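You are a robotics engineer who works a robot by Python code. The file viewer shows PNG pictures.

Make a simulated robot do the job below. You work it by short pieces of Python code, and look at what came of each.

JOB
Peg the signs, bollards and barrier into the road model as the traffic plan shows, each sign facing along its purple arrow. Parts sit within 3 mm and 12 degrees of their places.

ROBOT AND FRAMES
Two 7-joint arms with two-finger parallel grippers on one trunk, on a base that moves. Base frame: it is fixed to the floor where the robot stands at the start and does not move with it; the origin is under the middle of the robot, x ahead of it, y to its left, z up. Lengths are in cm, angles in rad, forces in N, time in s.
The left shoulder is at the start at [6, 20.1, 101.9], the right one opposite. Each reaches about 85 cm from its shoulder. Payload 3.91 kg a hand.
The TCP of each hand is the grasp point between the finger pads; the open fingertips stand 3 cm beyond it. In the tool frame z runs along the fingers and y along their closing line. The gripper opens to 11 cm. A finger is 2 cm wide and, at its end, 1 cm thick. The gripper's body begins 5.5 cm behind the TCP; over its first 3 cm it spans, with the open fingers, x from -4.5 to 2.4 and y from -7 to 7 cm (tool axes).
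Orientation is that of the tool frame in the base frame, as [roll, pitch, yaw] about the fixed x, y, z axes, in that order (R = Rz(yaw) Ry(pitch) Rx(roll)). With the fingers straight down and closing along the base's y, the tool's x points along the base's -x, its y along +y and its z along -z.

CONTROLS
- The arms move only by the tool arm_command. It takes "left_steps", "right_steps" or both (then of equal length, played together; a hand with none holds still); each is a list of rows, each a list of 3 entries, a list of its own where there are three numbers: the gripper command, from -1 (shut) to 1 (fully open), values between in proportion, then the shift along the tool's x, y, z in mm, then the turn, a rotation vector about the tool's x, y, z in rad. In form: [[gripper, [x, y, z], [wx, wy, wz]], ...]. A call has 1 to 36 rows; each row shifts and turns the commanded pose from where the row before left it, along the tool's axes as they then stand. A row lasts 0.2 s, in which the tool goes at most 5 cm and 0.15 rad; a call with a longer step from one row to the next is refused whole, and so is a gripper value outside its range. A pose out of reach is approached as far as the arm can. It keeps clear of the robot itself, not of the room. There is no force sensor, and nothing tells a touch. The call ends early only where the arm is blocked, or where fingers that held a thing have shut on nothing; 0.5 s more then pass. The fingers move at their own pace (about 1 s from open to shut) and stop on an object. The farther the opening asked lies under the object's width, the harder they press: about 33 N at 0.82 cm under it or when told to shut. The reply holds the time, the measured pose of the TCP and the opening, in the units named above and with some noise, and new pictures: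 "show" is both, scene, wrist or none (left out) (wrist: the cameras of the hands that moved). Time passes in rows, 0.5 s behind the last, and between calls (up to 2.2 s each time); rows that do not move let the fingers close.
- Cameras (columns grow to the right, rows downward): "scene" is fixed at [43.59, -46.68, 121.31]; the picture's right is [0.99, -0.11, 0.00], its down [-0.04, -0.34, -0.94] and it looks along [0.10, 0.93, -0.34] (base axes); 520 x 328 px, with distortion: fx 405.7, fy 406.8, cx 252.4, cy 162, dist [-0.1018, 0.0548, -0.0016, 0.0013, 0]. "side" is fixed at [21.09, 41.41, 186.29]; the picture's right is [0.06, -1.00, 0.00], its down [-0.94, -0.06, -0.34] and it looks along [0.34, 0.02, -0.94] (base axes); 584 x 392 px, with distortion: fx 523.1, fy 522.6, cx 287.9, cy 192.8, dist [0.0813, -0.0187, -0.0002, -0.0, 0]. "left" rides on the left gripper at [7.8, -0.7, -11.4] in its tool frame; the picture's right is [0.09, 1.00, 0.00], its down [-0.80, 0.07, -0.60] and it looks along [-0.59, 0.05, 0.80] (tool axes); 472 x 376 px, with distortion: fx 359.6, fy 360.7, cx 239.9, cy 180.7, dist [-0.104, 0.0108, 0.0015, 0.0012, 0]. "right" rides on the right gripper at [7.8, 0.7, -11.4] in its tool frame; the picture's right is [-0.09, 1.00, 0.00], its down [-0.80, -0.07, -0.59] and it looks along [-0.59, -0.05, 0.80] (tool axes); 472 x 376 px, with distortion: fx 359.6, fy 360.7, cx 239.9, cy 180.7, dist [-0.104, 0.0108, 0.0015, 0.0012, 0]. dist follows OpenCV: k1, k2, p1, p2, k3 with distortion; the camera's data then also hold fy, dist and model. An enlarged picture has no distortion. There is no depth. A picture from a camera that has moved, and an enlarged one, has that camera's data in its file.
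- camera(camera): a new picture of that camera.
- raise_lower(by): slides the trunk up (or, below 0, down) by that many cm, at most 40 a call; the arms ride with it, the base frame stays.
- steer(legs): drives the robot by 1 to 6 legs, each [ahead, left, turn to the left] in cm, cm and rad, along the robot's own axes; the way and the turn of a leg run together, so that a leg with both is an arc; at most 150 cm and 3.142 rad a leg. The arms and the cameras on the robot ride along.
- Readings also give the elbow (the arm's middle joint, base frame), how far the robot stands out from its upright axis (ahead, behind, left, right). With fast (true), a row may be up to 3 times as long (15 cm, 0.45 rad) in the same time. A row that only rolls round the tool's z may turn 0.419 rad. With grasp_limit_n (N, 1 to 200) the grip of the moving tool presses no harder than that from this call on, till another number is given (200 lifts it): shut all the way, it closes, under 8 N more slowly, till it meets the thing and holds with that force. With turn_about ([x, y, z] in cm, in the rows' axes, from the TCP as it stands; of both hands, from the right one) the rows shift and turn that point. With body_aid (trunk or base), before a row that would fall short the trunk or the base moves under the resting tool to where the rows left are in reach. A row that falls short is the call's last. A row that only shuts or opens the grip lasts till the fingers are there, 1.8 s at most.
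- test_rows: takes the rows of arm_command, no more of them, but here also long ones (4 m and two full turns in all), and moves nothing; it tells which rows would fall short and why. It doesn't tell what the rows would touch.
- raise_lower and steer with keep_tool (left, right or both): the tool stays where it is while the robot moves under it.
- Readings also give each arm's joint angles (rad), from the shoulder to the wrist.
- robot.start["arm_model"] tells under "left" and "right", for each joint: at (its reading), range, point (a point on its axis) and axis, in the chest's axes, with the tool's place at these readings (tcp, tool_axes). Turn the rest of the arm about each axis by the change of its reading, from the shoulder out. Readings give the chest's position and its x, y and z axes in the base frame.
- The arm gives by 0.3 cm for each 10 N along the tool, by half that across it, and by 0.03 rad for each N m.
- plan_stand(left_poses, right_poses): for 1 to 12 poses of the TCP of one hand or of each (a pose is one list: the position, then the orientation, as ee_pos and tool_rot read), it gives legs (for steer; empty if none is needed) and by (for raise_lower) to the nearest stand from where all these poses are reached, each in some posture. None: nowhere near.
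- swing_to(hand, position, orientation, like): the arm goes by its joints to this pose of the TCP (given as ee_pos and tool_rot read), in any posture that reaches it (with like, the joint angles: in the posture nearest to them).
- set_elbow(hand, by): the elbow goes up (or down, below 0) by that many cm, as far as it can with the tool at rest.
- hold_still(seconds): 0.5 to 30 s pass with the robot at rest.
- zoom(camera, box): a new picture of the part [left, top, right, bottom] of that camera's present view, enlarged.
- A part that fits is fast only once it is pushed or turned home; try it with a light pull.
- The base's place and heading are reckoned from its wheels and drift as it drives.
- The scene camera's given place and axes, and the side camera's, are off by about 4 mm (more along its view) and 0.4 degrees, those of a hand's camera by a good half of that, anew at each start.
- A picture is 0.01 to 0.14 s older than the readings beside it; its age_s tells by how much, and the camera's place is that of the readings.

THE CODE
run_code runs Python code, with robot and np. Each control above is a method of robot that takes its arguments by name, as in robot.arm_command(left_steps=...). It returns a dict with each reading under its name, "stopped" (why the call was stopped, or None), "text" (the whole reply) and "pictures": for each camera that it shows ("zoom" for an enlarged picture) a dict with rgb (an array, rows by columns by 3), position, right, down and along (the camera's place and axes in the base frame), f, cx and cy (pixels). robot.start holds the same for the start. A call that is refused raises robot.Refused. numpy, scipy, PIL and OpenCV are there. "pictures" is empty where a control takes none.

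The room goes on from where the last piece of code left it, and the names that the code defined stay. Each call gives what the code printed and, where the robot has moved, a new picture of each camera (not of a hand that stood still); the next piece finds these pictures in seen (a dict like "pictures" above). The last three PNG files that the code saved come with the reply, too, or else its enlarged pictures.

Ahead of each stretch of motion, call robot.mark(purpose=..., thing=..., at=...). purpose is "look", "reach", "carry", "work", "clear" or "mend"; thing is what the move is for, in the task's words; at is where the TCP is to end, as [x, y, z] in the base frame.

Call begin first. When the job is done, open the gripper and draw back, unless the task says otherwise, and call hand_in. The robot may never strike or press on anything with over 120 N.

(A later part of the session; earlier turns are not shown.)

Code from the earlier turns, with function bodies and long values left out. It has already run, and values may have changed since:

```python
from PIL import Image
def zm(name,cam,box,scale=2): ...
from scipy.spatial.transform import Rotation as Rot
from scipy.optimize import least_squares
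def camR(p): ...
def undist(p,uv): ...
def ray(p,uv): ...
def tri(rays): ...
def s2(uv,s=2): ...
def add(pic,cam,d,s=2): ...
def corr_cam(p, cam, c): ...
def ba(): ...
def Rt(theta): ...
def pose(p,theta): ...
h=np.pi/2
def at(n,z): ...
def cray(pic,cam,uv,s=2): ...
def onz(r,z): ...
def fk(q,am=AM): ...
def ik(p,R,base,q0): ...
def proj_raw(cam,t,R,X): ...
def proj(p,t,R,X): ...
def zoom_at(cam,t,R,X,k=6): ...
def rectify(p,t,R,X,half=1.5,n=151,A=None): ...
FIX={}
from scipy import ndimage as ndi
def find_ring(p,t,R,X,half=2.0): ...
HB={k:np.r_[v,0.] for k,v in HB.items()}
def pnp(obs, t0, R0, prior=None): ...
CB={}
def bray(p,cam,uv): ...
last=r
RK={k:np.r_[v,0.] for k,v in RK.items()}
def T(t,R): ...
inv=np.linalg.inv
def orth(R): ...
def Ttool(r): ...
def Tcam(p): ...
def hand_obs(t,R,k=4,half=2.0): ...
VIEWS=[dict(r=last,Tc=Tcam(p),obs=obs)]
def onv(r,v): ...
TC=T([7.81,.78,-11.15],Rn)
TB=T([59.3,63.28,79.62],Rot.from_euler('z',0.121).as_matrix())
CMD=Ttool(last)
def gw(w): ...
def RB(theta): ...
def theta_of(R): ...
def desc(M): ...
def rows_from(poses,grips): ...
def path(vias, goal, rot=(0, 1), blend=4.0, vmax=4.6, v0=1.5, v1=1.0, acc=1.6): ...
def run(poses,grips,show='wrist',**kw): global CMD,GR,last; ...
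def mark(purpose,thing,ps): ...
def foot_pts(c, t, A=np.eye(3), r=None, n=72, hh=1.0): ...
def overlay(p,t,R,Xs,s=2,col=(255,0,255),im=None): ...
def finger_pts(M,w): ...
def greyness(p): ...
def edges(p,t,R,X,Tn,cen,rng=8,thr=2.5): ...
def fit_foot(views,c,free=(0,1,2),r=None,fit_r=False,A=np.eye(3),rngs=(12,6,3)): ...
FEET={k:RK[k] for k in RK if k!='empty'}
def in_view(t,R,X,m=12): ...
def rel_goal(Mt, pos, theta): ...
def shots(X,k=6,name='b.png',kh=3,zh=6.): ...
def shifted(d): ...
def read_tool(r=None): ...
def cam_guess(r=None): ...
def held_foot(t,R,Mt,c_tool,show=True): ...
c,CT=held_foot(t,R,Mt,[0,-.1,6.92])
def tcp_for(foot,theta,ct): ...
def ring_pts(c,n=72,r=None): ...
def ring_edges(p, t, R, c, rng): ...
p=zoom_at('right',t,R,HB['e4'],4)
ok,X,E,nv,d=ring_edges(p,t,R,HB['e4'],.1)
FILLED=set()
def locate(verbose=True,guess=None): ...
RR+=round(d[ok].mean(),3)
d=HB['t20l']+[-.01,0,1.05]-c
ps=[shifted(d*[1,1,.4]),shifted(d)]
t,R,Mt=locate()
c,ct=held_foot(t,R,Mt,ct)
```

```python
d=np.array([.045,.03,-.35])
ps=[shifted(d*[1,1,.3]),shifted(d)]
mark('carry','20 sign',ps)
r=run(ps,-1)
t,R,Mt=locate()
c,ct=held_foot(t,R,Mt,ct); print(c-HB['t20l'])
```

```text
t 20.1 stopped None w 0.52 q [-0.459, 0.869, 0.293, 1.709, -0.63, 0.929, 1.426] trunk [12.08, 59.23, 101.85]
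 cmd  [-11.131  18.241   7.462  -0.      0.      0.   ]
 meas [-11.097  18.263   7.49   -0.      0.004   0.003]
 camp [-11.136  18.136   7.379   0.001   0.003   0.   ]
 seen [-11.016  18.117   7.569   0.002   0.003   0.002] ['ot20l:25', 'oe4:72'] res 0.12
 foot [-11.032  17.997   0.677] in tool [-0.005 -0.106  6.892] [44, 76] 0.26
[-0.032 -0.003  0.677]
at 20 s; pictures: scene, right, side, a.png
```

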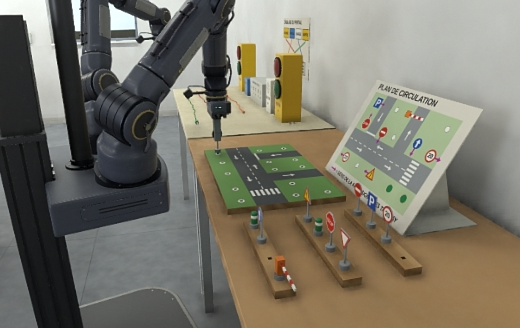

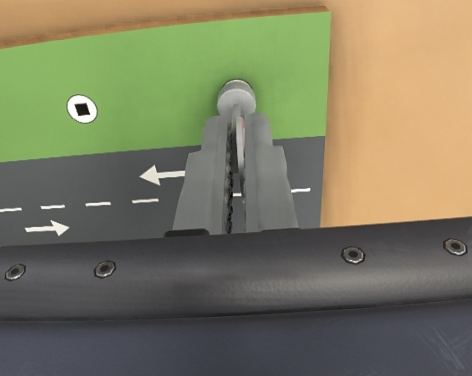

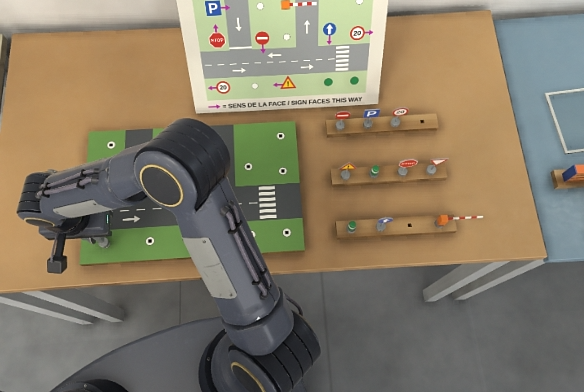

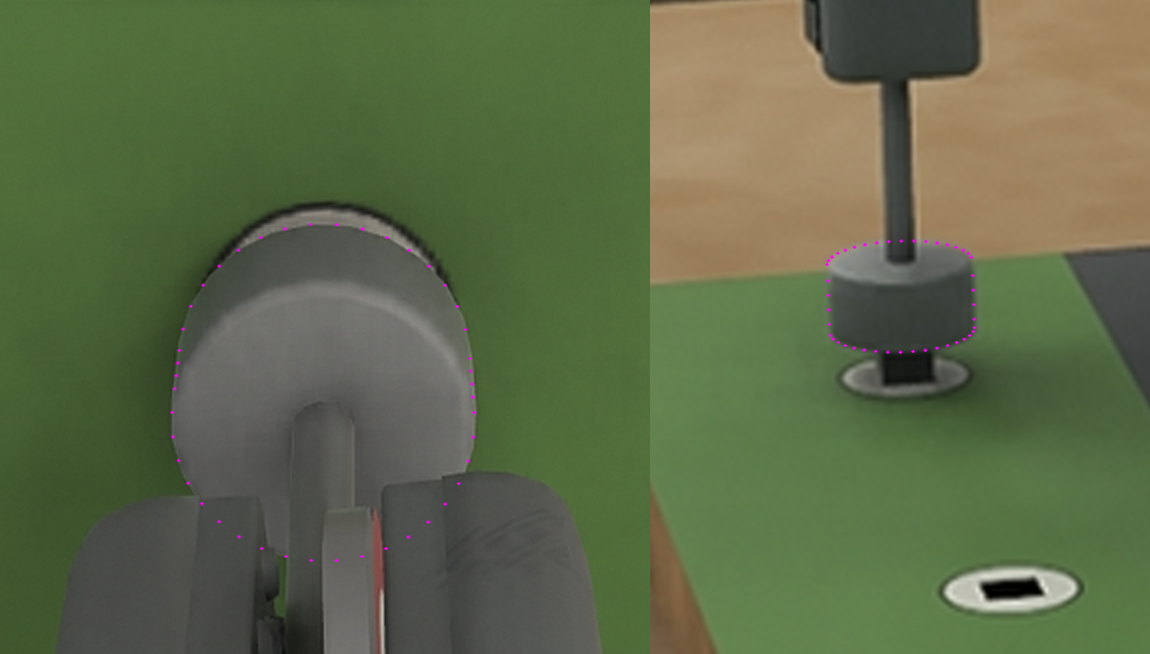

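```python
d=np.array([.015,0,-.677-.25])
ps=[shifted(d*[1,1,.5]),shifted(d*[1,1,.85]),shifted(d)]
mark('work','20 sign',ps)
r=run(ps,-1)
FILLED.add('t20l')
t,R,Mt=locate()
c,ct2=held_foot(t,R,Mt,ct); print(c-HB['t20l'])
def scene_foot(n,z=0):
    p=zoom_at('scene',*CB['scene'],HB[n],6); c,_,k,e=fit_foot([(p,*CB['scene'])],HB[n]+[0,0,z],free=(0,2),rngs=(6,3,2)); print(' scene foot',n,c-HB[n],k,round(e,2)); return c
scene_foot('t20l')
```

```text
t 20.9 stopped None w 0.52 q [-0.461, 0.883, 0.284, 1.709, -0.637, 0.913, 1.429] trunk [12.04, 59.2, 101.87]
 cmd  [-11.116  18.241   6.535  -0.      0.      0.   ]
 meas [-11.104  18.203   6.76   -0.      0.002   0.001]
 camp [-11.04   18.36    6.765   0.      0.002  -0.001]
 seen [-10.968  18.171   6.931  -0.      0.002  -0.   ] ['oe4:72'] res 0.12
 foot [-10.953  18.054  -0.016] in tool [-0.029 -0.117  6.946] [65, 85] 0.25
[ 0.047  0.054 -0.016]
 scene foot t20l [0.025 0.    0.005] [85] 0.0
at 21 s; pictures: scene, right, side, a.png
```

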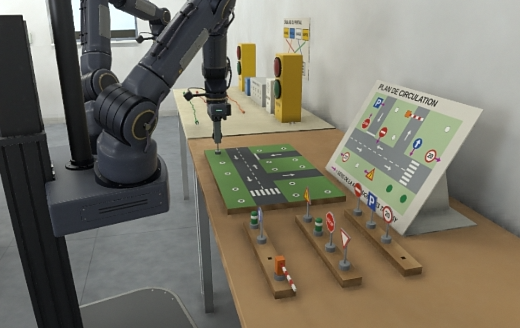

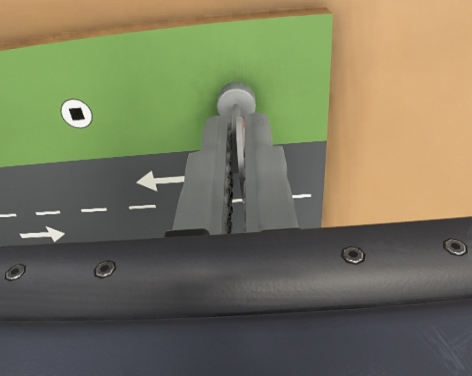

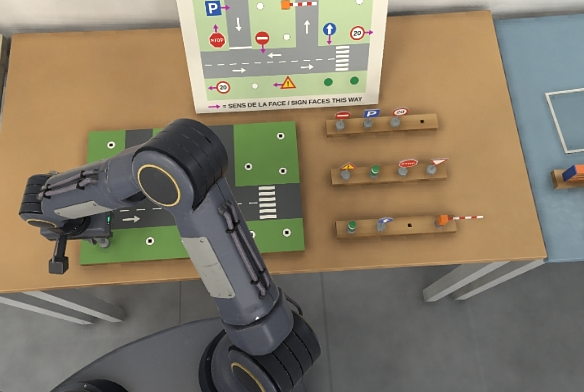

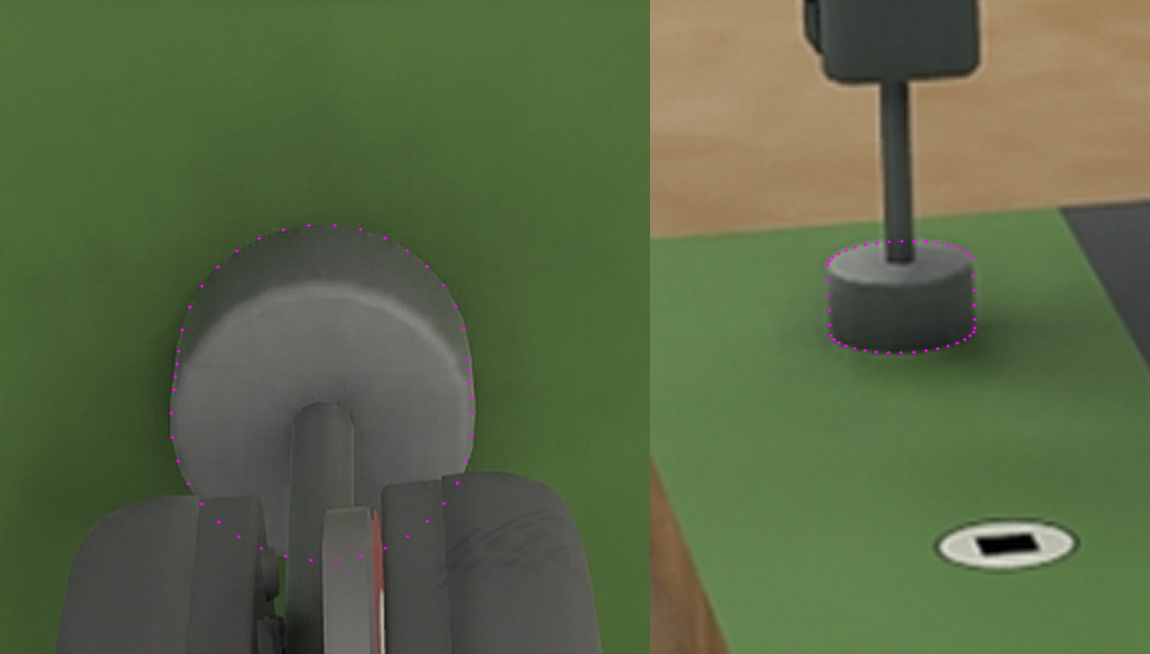

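```python
ps=[shifted([0,0,.25]),shifted([0,0,.42])]
mark('work','20 sign',ps)
r=run(ps,-1)
scene_foot('t20l',.08)
shots(HB['t20l']+[0,0,3])
```

```text
t 21.6 stopped None w 0.52 q [-0.461, 0.878, 0.286, 1.716, -0.635, 0.911, 1.431] trunk [12.08, 59.24, 101.84]
 cmd  [-11.116  18.241   6.955  -0.      0.      0.   ]
 meas [-11.181  18.233   6.91   -0.      0.002   0.001]
 camp [-11.193  18.26    6.938   0.001   0.     -0.001]
 scene foot t20l [-0.016  0.     0.027] [86] 0.25
at 22 s; pictures: scene, side, b.png, a.png
```

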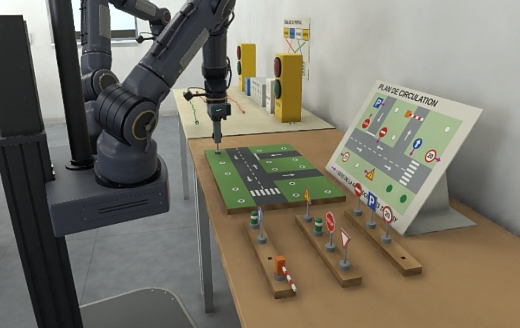

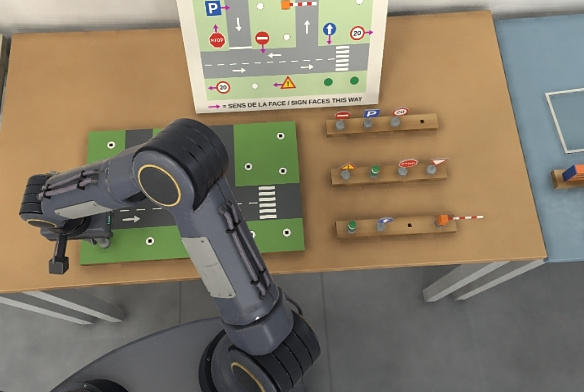

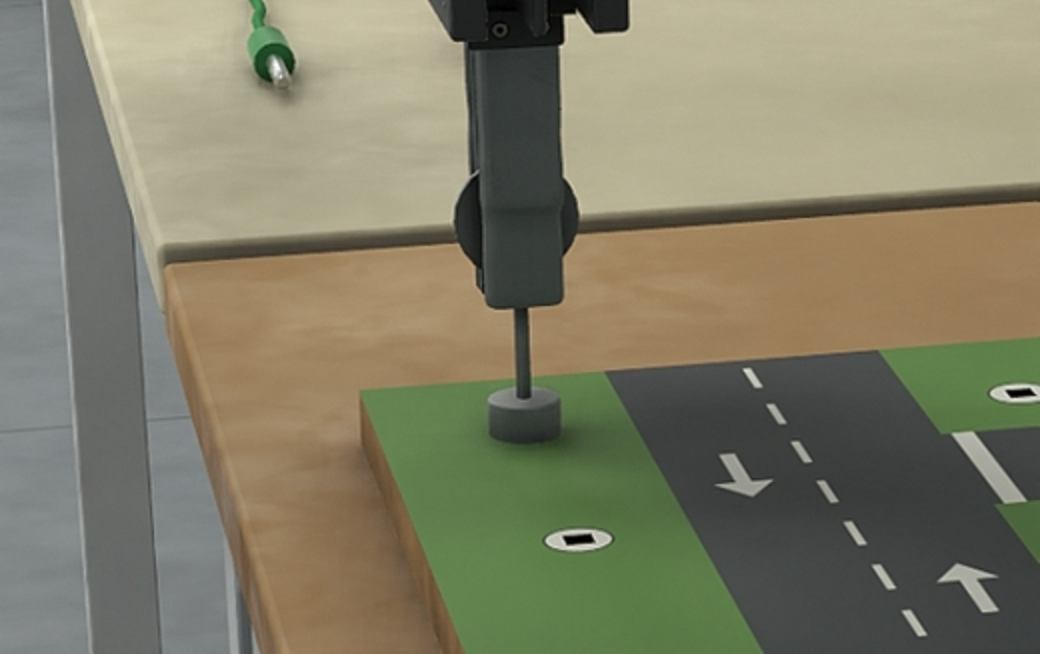

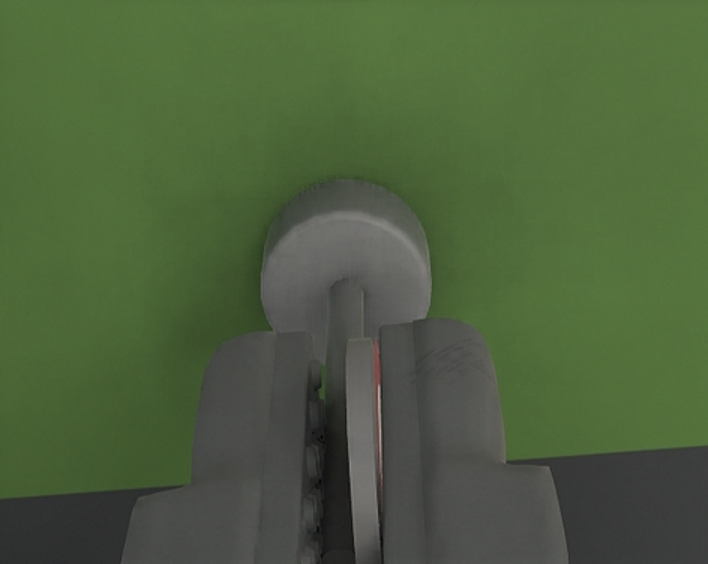

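```python
ps=[shifted([0,0,.15])]
mark('work','20 sign',ps)
r=run(ps,-1)
scene_foot('t20l',.1)
```

```text
t 22.0 stopped None w 0.52 q [-0.461, 0.876, 0.286, 1.712, -0.634, 0.916, 1.428] trunk [12.08, 59.23, 101.85]
 cmd  [-11.116  18.241   7.105  -0.      0.      0.   ]
 meas [-11.204  18.044   7.02    0.002   0.004   0.001]
 camp [-11.123  18.16    7.066   0.002   0.002  -0.001]
 scene foot t20l [-0.019  0.     0.157] [61] 0.15
at 22 s; pictures: scene, side, 192_zoom.png
```

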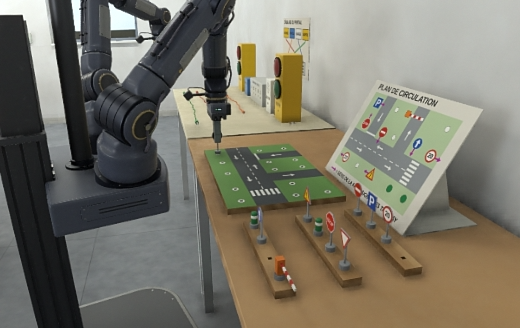

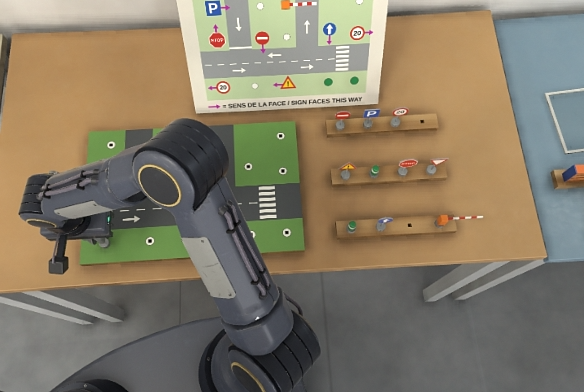

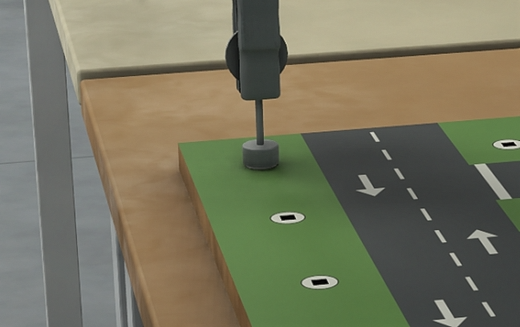

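```python
ps=[shifted([0,0,-.35]),shifted([0,0,-.55])]
mark('work','20 sign',ps)
r=run(ps,-1)
scene_foot('t20l')
OFFC=np.array([.17,-.17,.09])
def release_and_reach(thing_old,thing_new,slot,theta,zg,w_rel=2.2,w_app=2.2,du=-.105,zc=14.,vias=()):
    S=inv(TB)@CMD
    mark('clear',thing_old,[CMD])
    run([CMD.copy()],[gw(w_rel)],show='none')
    g=RK[slot]+[du,0,zg]-OFFC
    ps=path([[S[0,3],S[1,3],zc+1.5]]+list(vias)+[[g[0],g[1],zc+1.5]],T(g,RB(theta)),rot=(zc-2-S[2,3],zc-2-zg),blend=3.5,v1=.6)
    gs=list(np.interp(np.arange(len(ps)),[3,len(ps)-6],[gw(w_rel),gw(w_app)]))
    tx=robot.test_rows(right_steps=rows_from(ps,gs))['text']; print(len(ps),tx)
    assert 'every row' in tx
    mark('reach',thing_new,ps)
    return run(ps,gs)
r=release_and_reach('20 sign','P sign','P',-h,7.0)
FEET['m_t20l']=HB['t20l']; scene_foot('t20l')
t,R,Mt=locate()
shots(RK['P']+[0,0,3.5])
```

```text
t 22.6 stopped None w 0.52 q [-0.459, 0.88, 0.284, 1.714, -0.635, 0.908, 1.429] trunk [12.05, 59.22, 101.87]
 cmd  [-11.116  18.241   6.555  -0.      0.      0.   ]
 meas [-11.25   18.08    6.84    0.002   0.002  -0.002]
 camp [-11.143  18.22    6.868   0.004   0.002   0.   ]
 scene foot t20l [ 0.007  0.    -0.01 ] [86] 0.25
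t 23.4 stopped None w 2.2 q [-0.459, 0.885, 0.281, 1.716, -0.637, 0.904, 1.429] trunk [12.08, 59.23, 101.84]
 cmd  [-11.116  18.241   6.555  -0.      0.      0.   ]
 meas [-11.071  17.978   6.43   -0.      0.004   0.003]
21 every row is in reach
t 28.8 stopped None w 2.2 q [0.565, 0.695, -0.171, 1.18, -0.185, 1.058, 1.237] trunk [12.24, 59.16, 101.92]
 cmd  [ 12.725 -39.005   6.91   -1.571   0.      0.   ]
 meas [ 12.546 -39.151   6.8    -1.571   0.003   0.002]
 camp [ 12.585 -39.179   6.681  -1.571   0.003   0.004]
 scene foot t20l [ 0.004  0.    -0.013] [86] 0.13
 seen [ 12.824 -39.192   6.878  -1.57    0.003   0.   ] ['b2', 'stop', 'P', '20b'] res 0.24
at 29 s; pictures: scene, right, side, b.png, a.png
```

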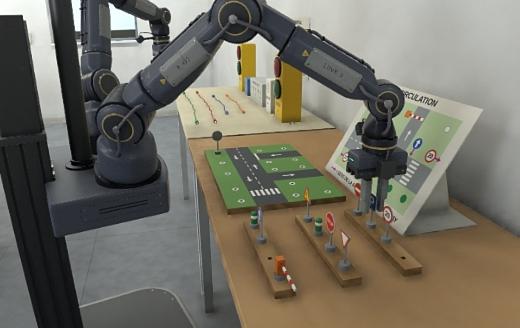

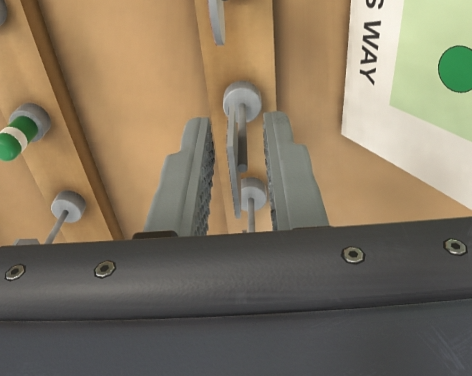

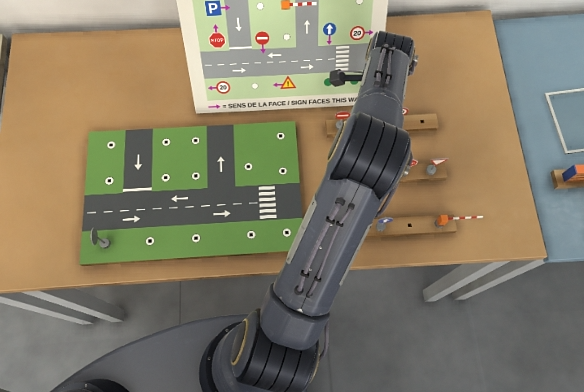

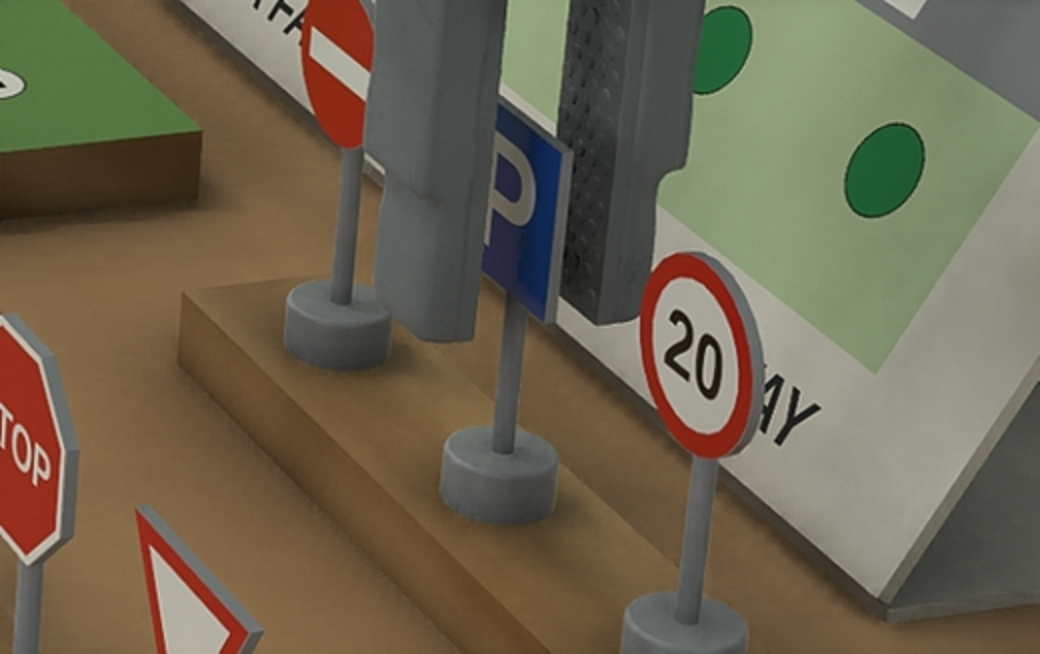

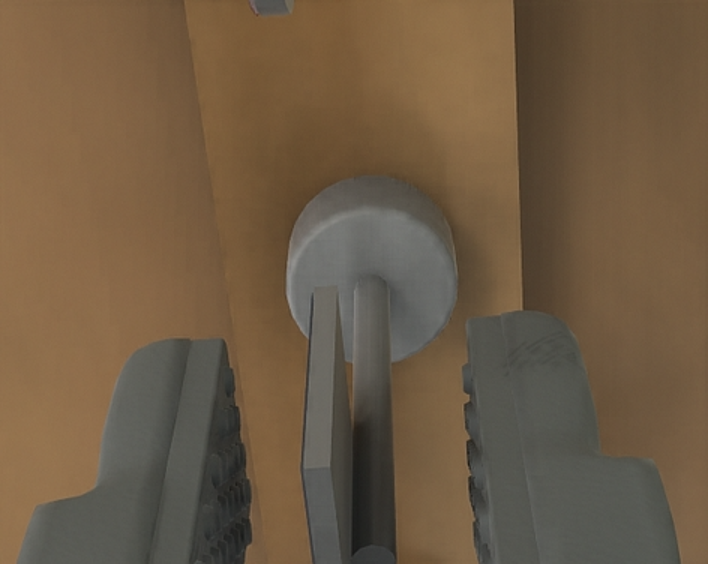

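```python
def grip(thing,slot,Mt,du=-.105,wexp=(.4,.7),axis=0):
    d=np.zeros(3); d[axis]=0.7*(RK[slot][axis]+(du if axis==0 else 0)-Mt[axis,3])
    assert abs(d[axis])<.3
    ps=[shifted(d)]*2 if abs(d[axis])>.03 else [CMD.copy()]
    mark('reach',thing,ps)
    r=run(ps,[-1]*len(ps))
    assert wexp[0]<r['right_gripper_width']<wexp[1]
    t,R,Mt=locate()
    FEET.pop(slot)
    ct=(inv(Mt)@np.r_[RK[slot],1])[:3]; print(' ct',ct); return ct
def carry(thing,hole,theta,ct,vias,zc,off,zh=1.55,rot0=None):
    S=inv(TB)@CMD; g=tcp_for(HB[hole]+[0,0,zh],theta,ct)-off
    vs=[[S[0,3]+.25,S[1,3],zc[0]]]+list(vias)+[[g[0],g[1],zc[1]]]
    ps=path(vs,T(g,RB(theta)),rot=(rot0 or zc[0]-S[2,3]-2,zc[1]-g[2]-1.5),blend=4,v0=.3,v1=.2)
    tx=robot.test_rows(right_steps=rows_from(ps,[-1]*len(ps)))['text']; print(len(ps),tx); assert 'every row' in tx
    mark('carry',thing,ps)
    r=run(ps,-1)
    return meas(hole,ct)
def meas(hole,ct):
    global t,R,Mt
    t,R,Mt=locate()
    c,ct=held_foot(t,R,Mt,ct); print(' ERR',c-HB[hole]); return c,ct
ct=grip('P sign','P',Mt)
c,ct=carry('P sign','P',0,ct,[[12.6,-25,18.5]],(18.5,14),np.array([.12,-.12,.03]))
```

```text
t 30.6 stopped None w 0.51 q [0.564, 0.695, -0.173, 1.178, -0.187, 1.059, 1.239] trunk [12.25, 59.16, 101.92]
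 cmd  [ 12.774 -39.005   6.91   -1.571   0.      0.   ]
 meas [ 12.659 -39.215   6.8    -1.571   0.003   0.004]
 camp [ 12.724 -39.26    6.834  -1.571   0.003   0.004]
 seen [ 12.945 -39.275   6.995  -1.574   0.006  -0.003] ['b2', 'stop', 'P'] res 0.38
 ct [0.08  0.099 6.995]
21 every row is in reach
t 35.9 stopped None w 0.51 q [-0.283, 1.159, 0.188, 0.885, -0.518, 1.281, 0.846] trunk [12.27, 59.22, 102.01]
 cmd  [11.46  18.021  8.515 -0.     0.     0.   ]
 meas [11.396 17.915  8.47  -0.001  0.003 -0.002]
 camp [11.554 18.016  8.562 -0.     0.001 -0.002]
 seen [11.554 17.872  8.535  0.     0.001 -0.   ] ['oP:35', 'oe1:72'] res 0.15
 foot [11.441 17.958  1.604] in tool [0.105 0.083 6.931] [55, 76] 0.37
 ERR [-0.059 -0.042  1.604]
at 36 s; pictures: scene, right, side, a.png
```

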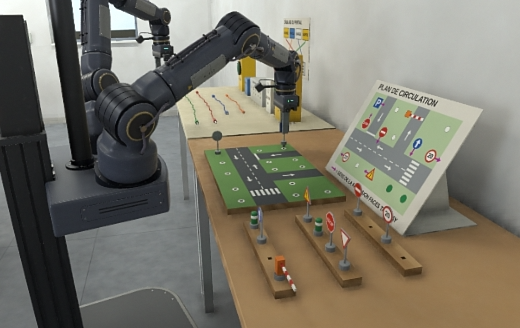

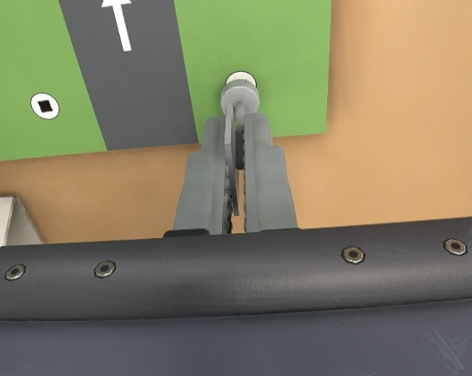

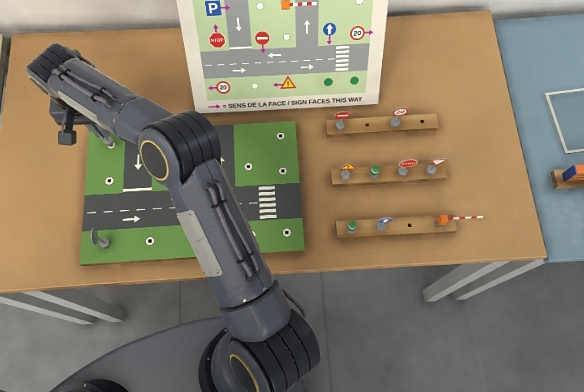

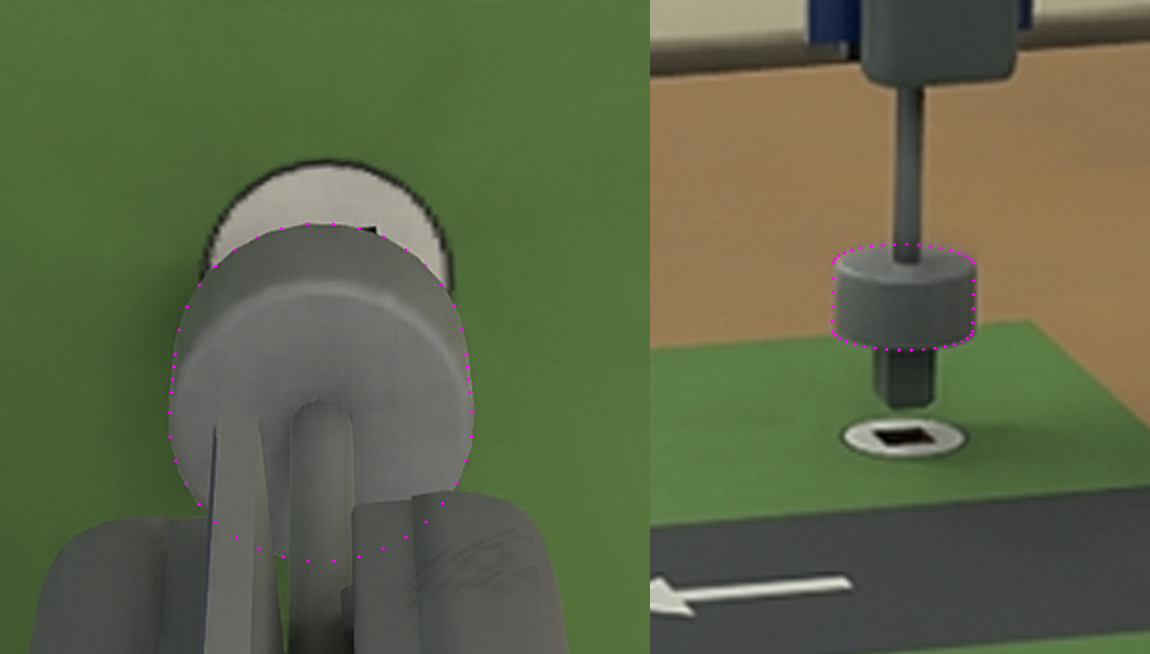

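```python
def step(thing,hole,c,ct,z,gain=.55,bias=(0,0)):
    d=HB[hole]+[0,0,z]-c; d[:2]=d[:2]*gain+bias
    assert np.abs(d[:2]).max()<.4
    ps=[shifted(d*[1,1,.55]),shifted(d)]
    mark('carry',thing,ps); run(ps,-1)
    return meas(hole,ct)
c,ct=step('P sign','P',c,ct,1.0)
```

```text
t 36.7 stopped None w 0.51 q [-0.269, 1.169, 0.215, 0.89, -0.546, 1.274, 0.859] trunk [12.27, 59.22, 102.01]
 cmd  [11.493 18.044  7.911 -0.     0.     0.   ]
 meas [11.38  17.948  7.81  -0.001  0.005 -0.002]
 camp [11.421 17.922  8.037 -0.001  0.003 -0.   ]
 seen [11.622 17.881  8.009 -0.     0.002 -0.   ] ['oP:31', 'oe1:72'] res 0.15
 foot [11.507 17.964  1.085] in tool [0.104 0.082 6.924] [45, 76] 0.28
 ERR [ 0.007 -0.036  1.085]
at 37 s; pictures: scene, right, side, a.png
```

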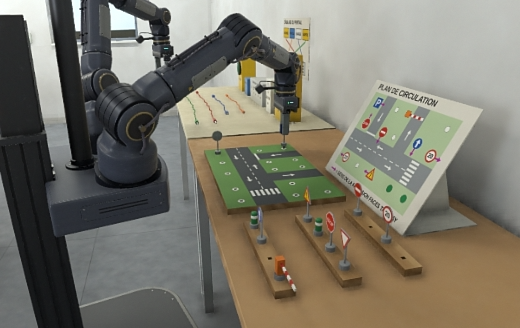

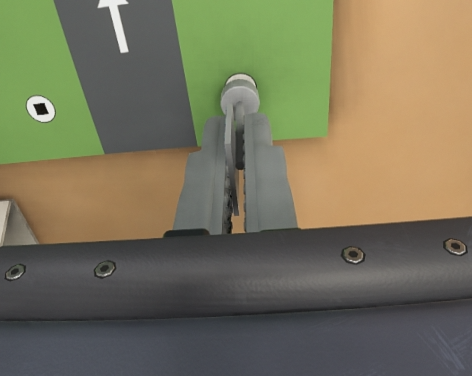

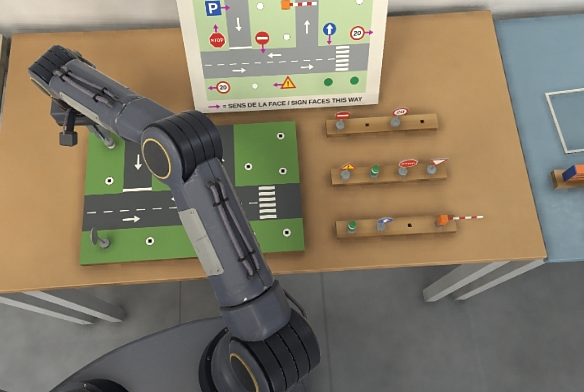

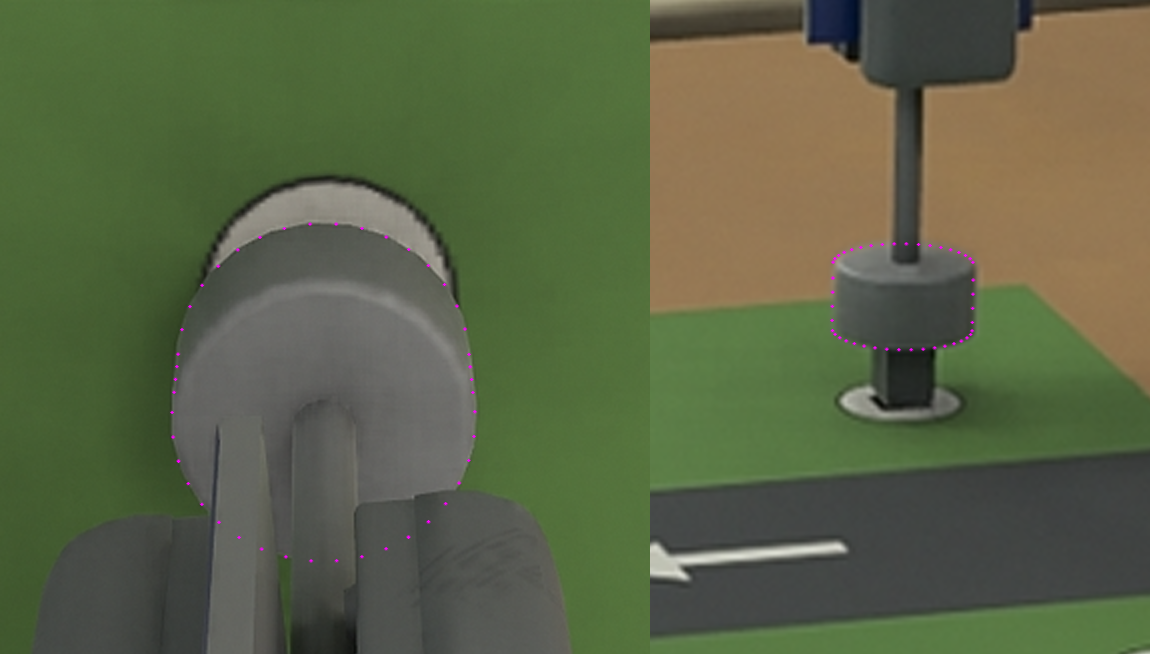

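```python
for cam in ('scene','side'):
  for n in ['e1','stop','e4','b2','e2','bar']:
    p=zoom_at(cam,*CB[cam],HB[n],6); f=find_ring(p,*CB[cam],HB[n]); f0=find_ring(FIX[cam,'h_'+n],*CB[cam],HB[n])
    print(cam,n,None if f is None else f[1][0]-HB[n],f0[1][0]-HB[n])
print(find_ring(FIX['scene','h_P'],*CB['scene'],HB['P'])[1][0]-HB['P'])
def pegview(hole,c):
    p=zoom_at('scene',*CB['scene'],HB[hole],6); u,v=proj(p,*CB['scene'],HB[hole]+[0,0,.7])[0]
    sq=np.array([[a,b,0] for a in(-1,1) for b in (-1,1)])
    im=overlay(p,*CB['scene'],np.r_[ring_pts(HB[hole],36)[0],HB[hole]+sq*.38],10)
    im=overlay(p,*CB['scene'],np.r_[foot_pts(c,CB['scene'][0])[0],c+sq*.35-[0,0,.9],c+sq*.35-[0,0,.6]],10,(255,255,0),im)
    Image.fromarray(im[int(v*10)-300:int(v*10)+300,int(u*10)-300:int(u*10)+300]).save('b.png')
pegview('P',c)
```

```text
scene e1 [ 0.005 -0.018  0.   ] [-0.006 -0.001  0.   ]
scene stop [0.006 0.023 0.   ] [0.007 0.023 0.   ]
scene e4 [-0.009 -0.013  0.   ] [ 0.007 -0.005  0.   ]
scene b2 [0.009 0.019 0.   ] [0.005 0.005 0.   ]
scene e2 [0.006 0.026 0.   ] [ 0.008 -0.006  0.   ]
scene bar [0.013 0.028 0.   ] [-0.007  0.01   0.   ]
side e1 None [ 0.007 -0.002  0.   ]
side stop [0.001 0.001 0.   ] [ 0.    -0.001  0.   ]
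side e4 [0.001 0.002 0.   ] [ 0.001 -0.     0.   ]
side b2 [0.005 0.002 0.   ] [ 0.005 -0.     0.   ]
side e2 [0.005 0.004 0.   ] [0.007 0.001 0.   ]
side bar None [-0.005  0.003  0.   ]
[ 0.005 -0.009  0.   ]
at 37 s; pictures: b.png
```

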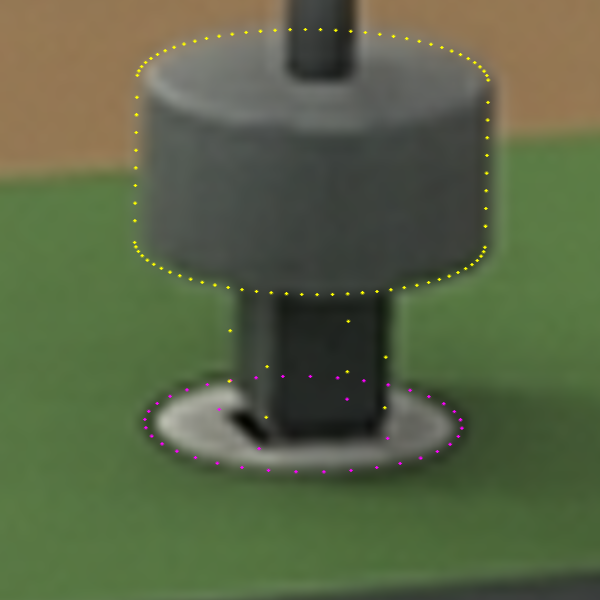

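```python
BIAS=0.0
def fit_dir(p,t,R,c,rngs):
    # 2-dof fit across the line of sight: lateral and 'up' directions
    d=c-t; d/=np.linalg.norm(d); a=np.cross(d,[0,0,1]); a/=np.linalg.norm(a); b=np.cross(a,d); c=c.copy()
    for rng in rngs:
        X,Tn=foot_pts(c,t,np.eye(3),None,144); ok,E,nv=edges(p,t,R,X,Tn,c+[0,0,.5],rng)
        s=least_squares(lambda x:np.r_[((proj(p,t,R,X[ok]+x[0]*a+x[1]*b)-E[ok])*nv[ok]).sum(1),x*.1],np.zeros(2),loss='cauchy',f_scale=max(1.,rng/5))
        c=c+s.x[0]*a+s.x[1]*b
    return c,a,b,int(ok.sum())
def held_foot(t,R,Mt,c_tool,show=True):
    c=(Mt@np.r_[c_tool,1])[:3]
    ph=zoom_at('right',t,R,c+[0,0,.3],4); pss=[zoom_at('scene',*CB['scene'],c+[.013*i,0,.02*i],6) for i in range(3)]
    for it in range(2):
        ch,ah,bh,nh=fit_dir(ph,t,R,c,(14,6,4)); ss=[fit_dir(p,*CB['scene'],c,(6,3,2.5)) for p in pss]
        cs=np.mean([s[0] for s in ss],0); _,as_,bs,ns=ss[0]
        A=np.array([ah,bh,as_,bs]); y=np.array([ah@ch,bh@ch+BIAS,as_@cs,bs@cs]); w=1/np.array([.01,.03,.012,.015])
        c=np.linalg.lstsq(A*w[:,None],y*w,rcond=None)[0]
    ct=(inv(Mt)@np.r_[c,1])[:3]; print(' foot',c,'in tool',ct,nh,ns,'resid',A@c-y)
    if show:
        psn=pss[0]; a=overlay(ph,t,R,foot_pts(c,t)[0][::2],2)[:654]
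        b=overlay(psn,*CB['scene'],foot_pts(c,CB['scene'][0])[0][::2],6); u,v=(proj(psn,*CB['scene'],c)[0]*6).astype(int)
        b=b[max(v-327,0):max(v-327,0)+654,u-250:u+250]
        Image.fromarray(np.hstack([a[:,150:800],b])).save('a.png')
    return c,ct
c,ct=meas('P',ct)
```

```text
seen [11.622 17.881  8.008 -0.     0.002 -0.   ] ['oP:31', 'oe1:72'] res 0.14
 foot [11.536 17.961  1.084] in tool [0.075 0.079 6.925] 85 138 resid [ 0.     0.035 -0.005 -0.004]
 ERR [ 0.036 -0.039  1.084]
at 37 s; pictures: a.png
```

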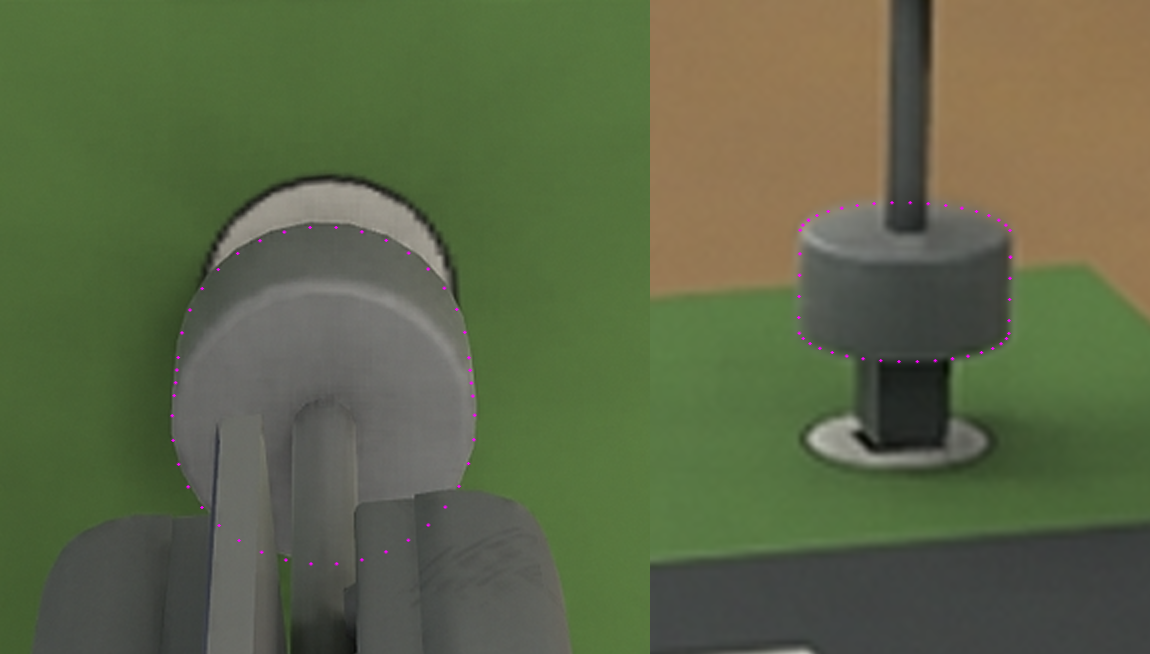

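```python
BIAS=0.025
def home(thing,hole,c):
    d=np.r_[(HB[hole]-c)[:2]*.5,-c[2]-.2]
    ps=[shifted(d*[1,1,.6]),shifted(d)]
    mark('work',thing,ps); run(ps,-1); FILLED.add(hole)
    return scene_foot(hole)
c,ct=step('P sign','P',c,ct,.7,gain=.7)
if c[2]<.85: c=home('P sign','P',c)
```

```text
t 37.3 stopped None w 0.51 q [-0.267, 1.171, 0.213, 0.895, -0.546, 1.265, 0.86] trunk [12.27, 59.23, 102.01]
 cmd  [11.467 18.072  7.527 -0.     0.     0.   ]
 meas [11.494 17.893  7.54  -0.001  0.003 -0.003]
 camp [11.443 18.071  7.674 -0.001  0.    -0.004]
 seen [11.55  17.892  7.716  0.001  0.    -0.002] ['oP:25', 'oe1:72'] res 0.16
 foot [11.465 17.986  0.762] in tool [0.083 0.083 6.954] 106 137 resid [ 0.001  0.123 -0.018 -0.013]
 ERR [-0.035 -0.014  0.762]
t 38.0 stopped None w 0.51 q [-0.264, 1.182, 0.209, 0.901, -0.548, 1.248, 0.86] trunk [12.23, 59.21, 102.03]
 cmd  [11.485 18.079  6.565 -0.     0.     0.   ]
 meas [11.411 17.954  6.92  -0.001  0.003 -0.003]
 camp [11.449 17.92   6.797  0.001  0.    -0.003]
 scene foot P [-0.013  0.    -0.009] [86] 0.24
at 38 s; pictures: scene, right, side, a.png
```

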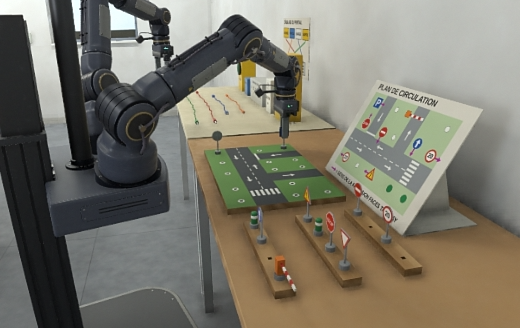

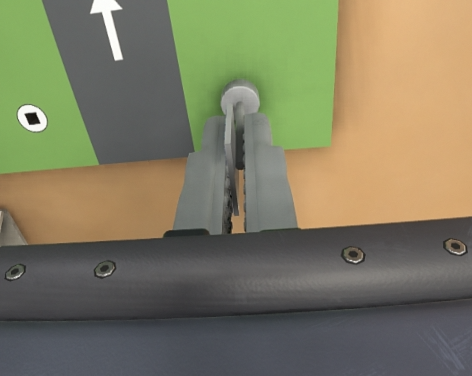

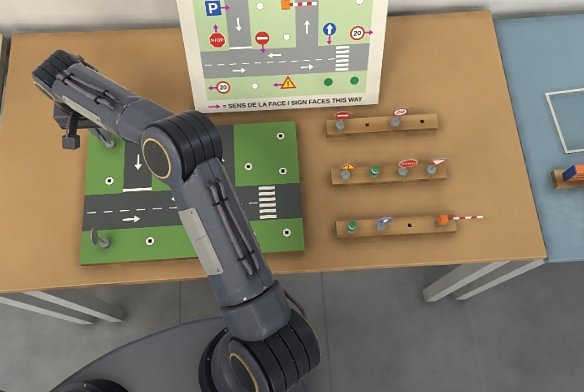

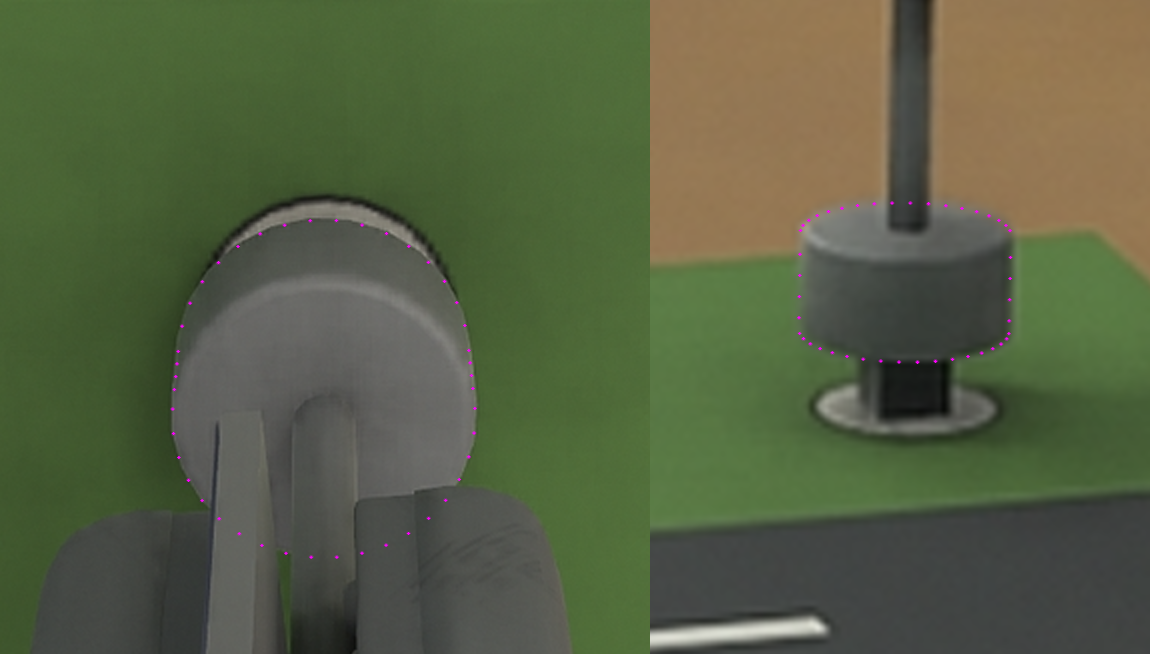

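```python
def edges_hand(p,t,R,X,Tn,cen,rng):
    ok,E,nv=edges(p,t,R,X,Tn,cen,rng)
    B=t+(X-t)*(t[2]/(t[2]-X[:,2]))[:,None]
    dd=np.min([np.linalg.norm(B-Hh,axis=1) for Hh in HB.values()],0)
    q=dict(p); q['_g']=-ndi.gaussian_filter(p['rgb'].astype(float).mean(2),.8)
    ok2,E2,_=edges(q,t,R,X,Tn,cen,rng,thr=4)
    inr=dd<.8
    ok=np.where(inr,ok2&(dd>.55),ok&(dd>1.0+rng/80)); E=np.where(inr[:,None],E2,E)
    Mi=TC@inv(T(t,R)); Xt=X@Mi[:3,:3].T+Mi[:3,3]; ctl=TC[:3,3]
    xt=ctl[0]+(Xt[:,0]-ctl[0])*(3-ctl[2])/(Xt[:,2]-ctl[2])
    return ok&(xt>1.08),E,nv
def fit_dir(p,t,R,c,rngs):
    d=c-t; hand=np.linalg.norm(d)<40; d/=np.linalg.norm(d); a=np.cross(d,[0,0,1]); a/=np.linalg.norm(a); b=np.cross(a,d); c=c.copy()
    for rng in rngs:
        X,Tn=foot_pts(c,t,np.eye(3),None,144); ok,E,nv=(edges_hand if hand else edges)(p,t,R,X,Tn,c+[0,0,.5],rng)
        s=least_squares(lambda x:np.r_[((proj(p,t,R,X[ok]+x[0]*a+x[1]*b)-E[ok])*nv[ok]).sum(1),x*.1],np.zeros(2),loss='cauchy',f_scale=max(1.,rng/5))
        c=c+s.x[0]*a+s.x[1]*b
    return c,a,b,int(ok.sum())
OFFC=np.array([.15,-.2,.02])
r=release_and_reach('P sign','STOP sign','stop',-h,7.0)
FEET['m_P']=HB['P']; scene_foot('P')
t,R,Mt=locate()
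shots(RK['stop']+[0,0,3.5])
```

```text
t 38.9 stopped None w 2.22 q [-0.262, 1.183, 0.208, 0.906, -0.548, 1.244, 0.862] trunk [12.27, 59.22, 102.01]
 cmd  [11.485 18.079  6.565 -0.     0.     0.   ]
 meas [11.405 17.904  6.48  -0.001  0.003 -0.002]
22 every row is in reach
t 44.2 stopped None w 2.22 q [0.709, 0.464, -0.26, 1.529, -0.117, 0.878, 0.983] trunk [12.14, 59.08, 101.85]
 cmd  [  0.745 -45.175   6.98   -1.571   0.      0.   ]
 meas [  0.588 -45.201   6.87   -1.568  -0.004   0.001]
 camp [  0.626 -45.442   6.853  -1.566  -0.004   0.002]
 scene foot P [-0.013  0.    -0.011] [86] 0.25
 seen [  0.778 -45.358   6.92   -1.568  -0.003   0.001] ['bar', 'stop', 'yield'] res 0.16
at 44 s; pictures: scene, right, side, b.png, a.png
```

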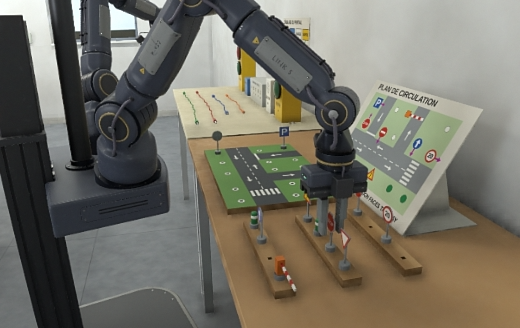

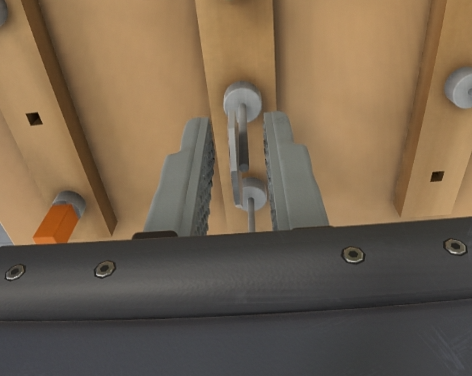

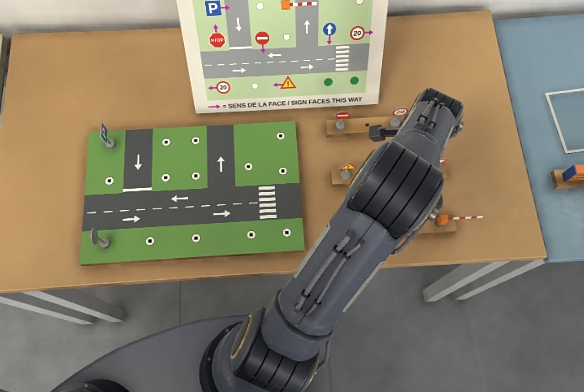

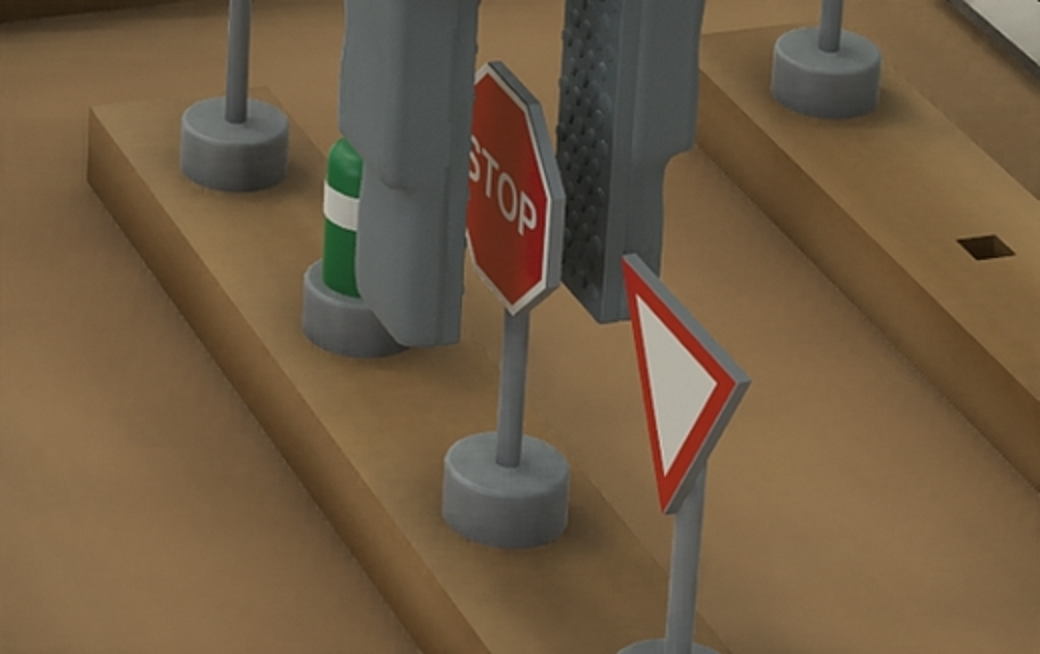

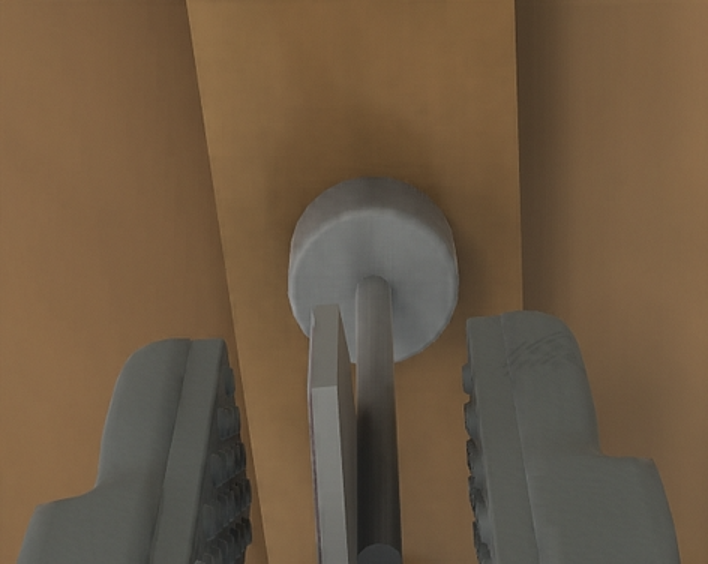

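```python
ct=grip('STOP sign','stop',Mt)
_=held_foot(*VIEWS[-1]['t'][None],VIEWS[-1]['R'],T(VIEWS[-1]['t'],VIEWS[-1]['R'])@inv(TC),ct,show=False)
c,ct=carry('STOP sign','stop',h,ct,[[1.5,-25,18.8]],(18.8,14),np.array([.12,-.15,.08]))
```

```text
t 45.8 stopped None w 0.5 q [0.707, 0.469, -0.262, 1.518, -0.119, 0.888, 0.984] trunk [12.14, 59.08, 101.85]
 cmd  [  0.827 -45.175   6.98   -1.571   0.      0.   ]
 meas [  0.697 -45.305   6.94   -1.567   0.003   0.002]
 camp [  0.708 -45.223   6.937  -1.566   0.002   0.003]
 seen [  0.966 -45.315   6.955  -1.568   0.007   0.006] ['bar', 'stop'] res 0.38
 ct [-0.018  0.085  6.954]
 foot [  0.992 -45.36    0.025] in tool [-0.003  0.077  6.929] 101 153 resid [ 0.01  -0.029  0.016  0.003]
32 every row is in reach
t 53.2 stopped None w 0.5 q [-0.211, 1.03, 0.44, 1.29, -0.754, 1.178, -0.408] trunk [12.2, 59.29, 101.96]
 cmd  [ 2.965 18.132  8.424  1.571  0.     0.   ]
 meas [ 2.869 17.965  8.43   1.575 -0.005 -0.002]
 camp [ 2.934 18.095  8.493  1.575 -0.005 -0.001]
 seen [ 2.99  17.91   8.483  1.578 -0.006 -0.001] ['m_P', 'ostop:35'] res 0.16
 foot [ 2.942 17.971  1.521] in tool [-0.054  0.086  6.962] 67 140 resid [-0.002  0.003  0.003 -0.   ]
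 ERR [-0.058 -0.029  1.521]
at 53 s; pictures: scene, right, side, a.png
```

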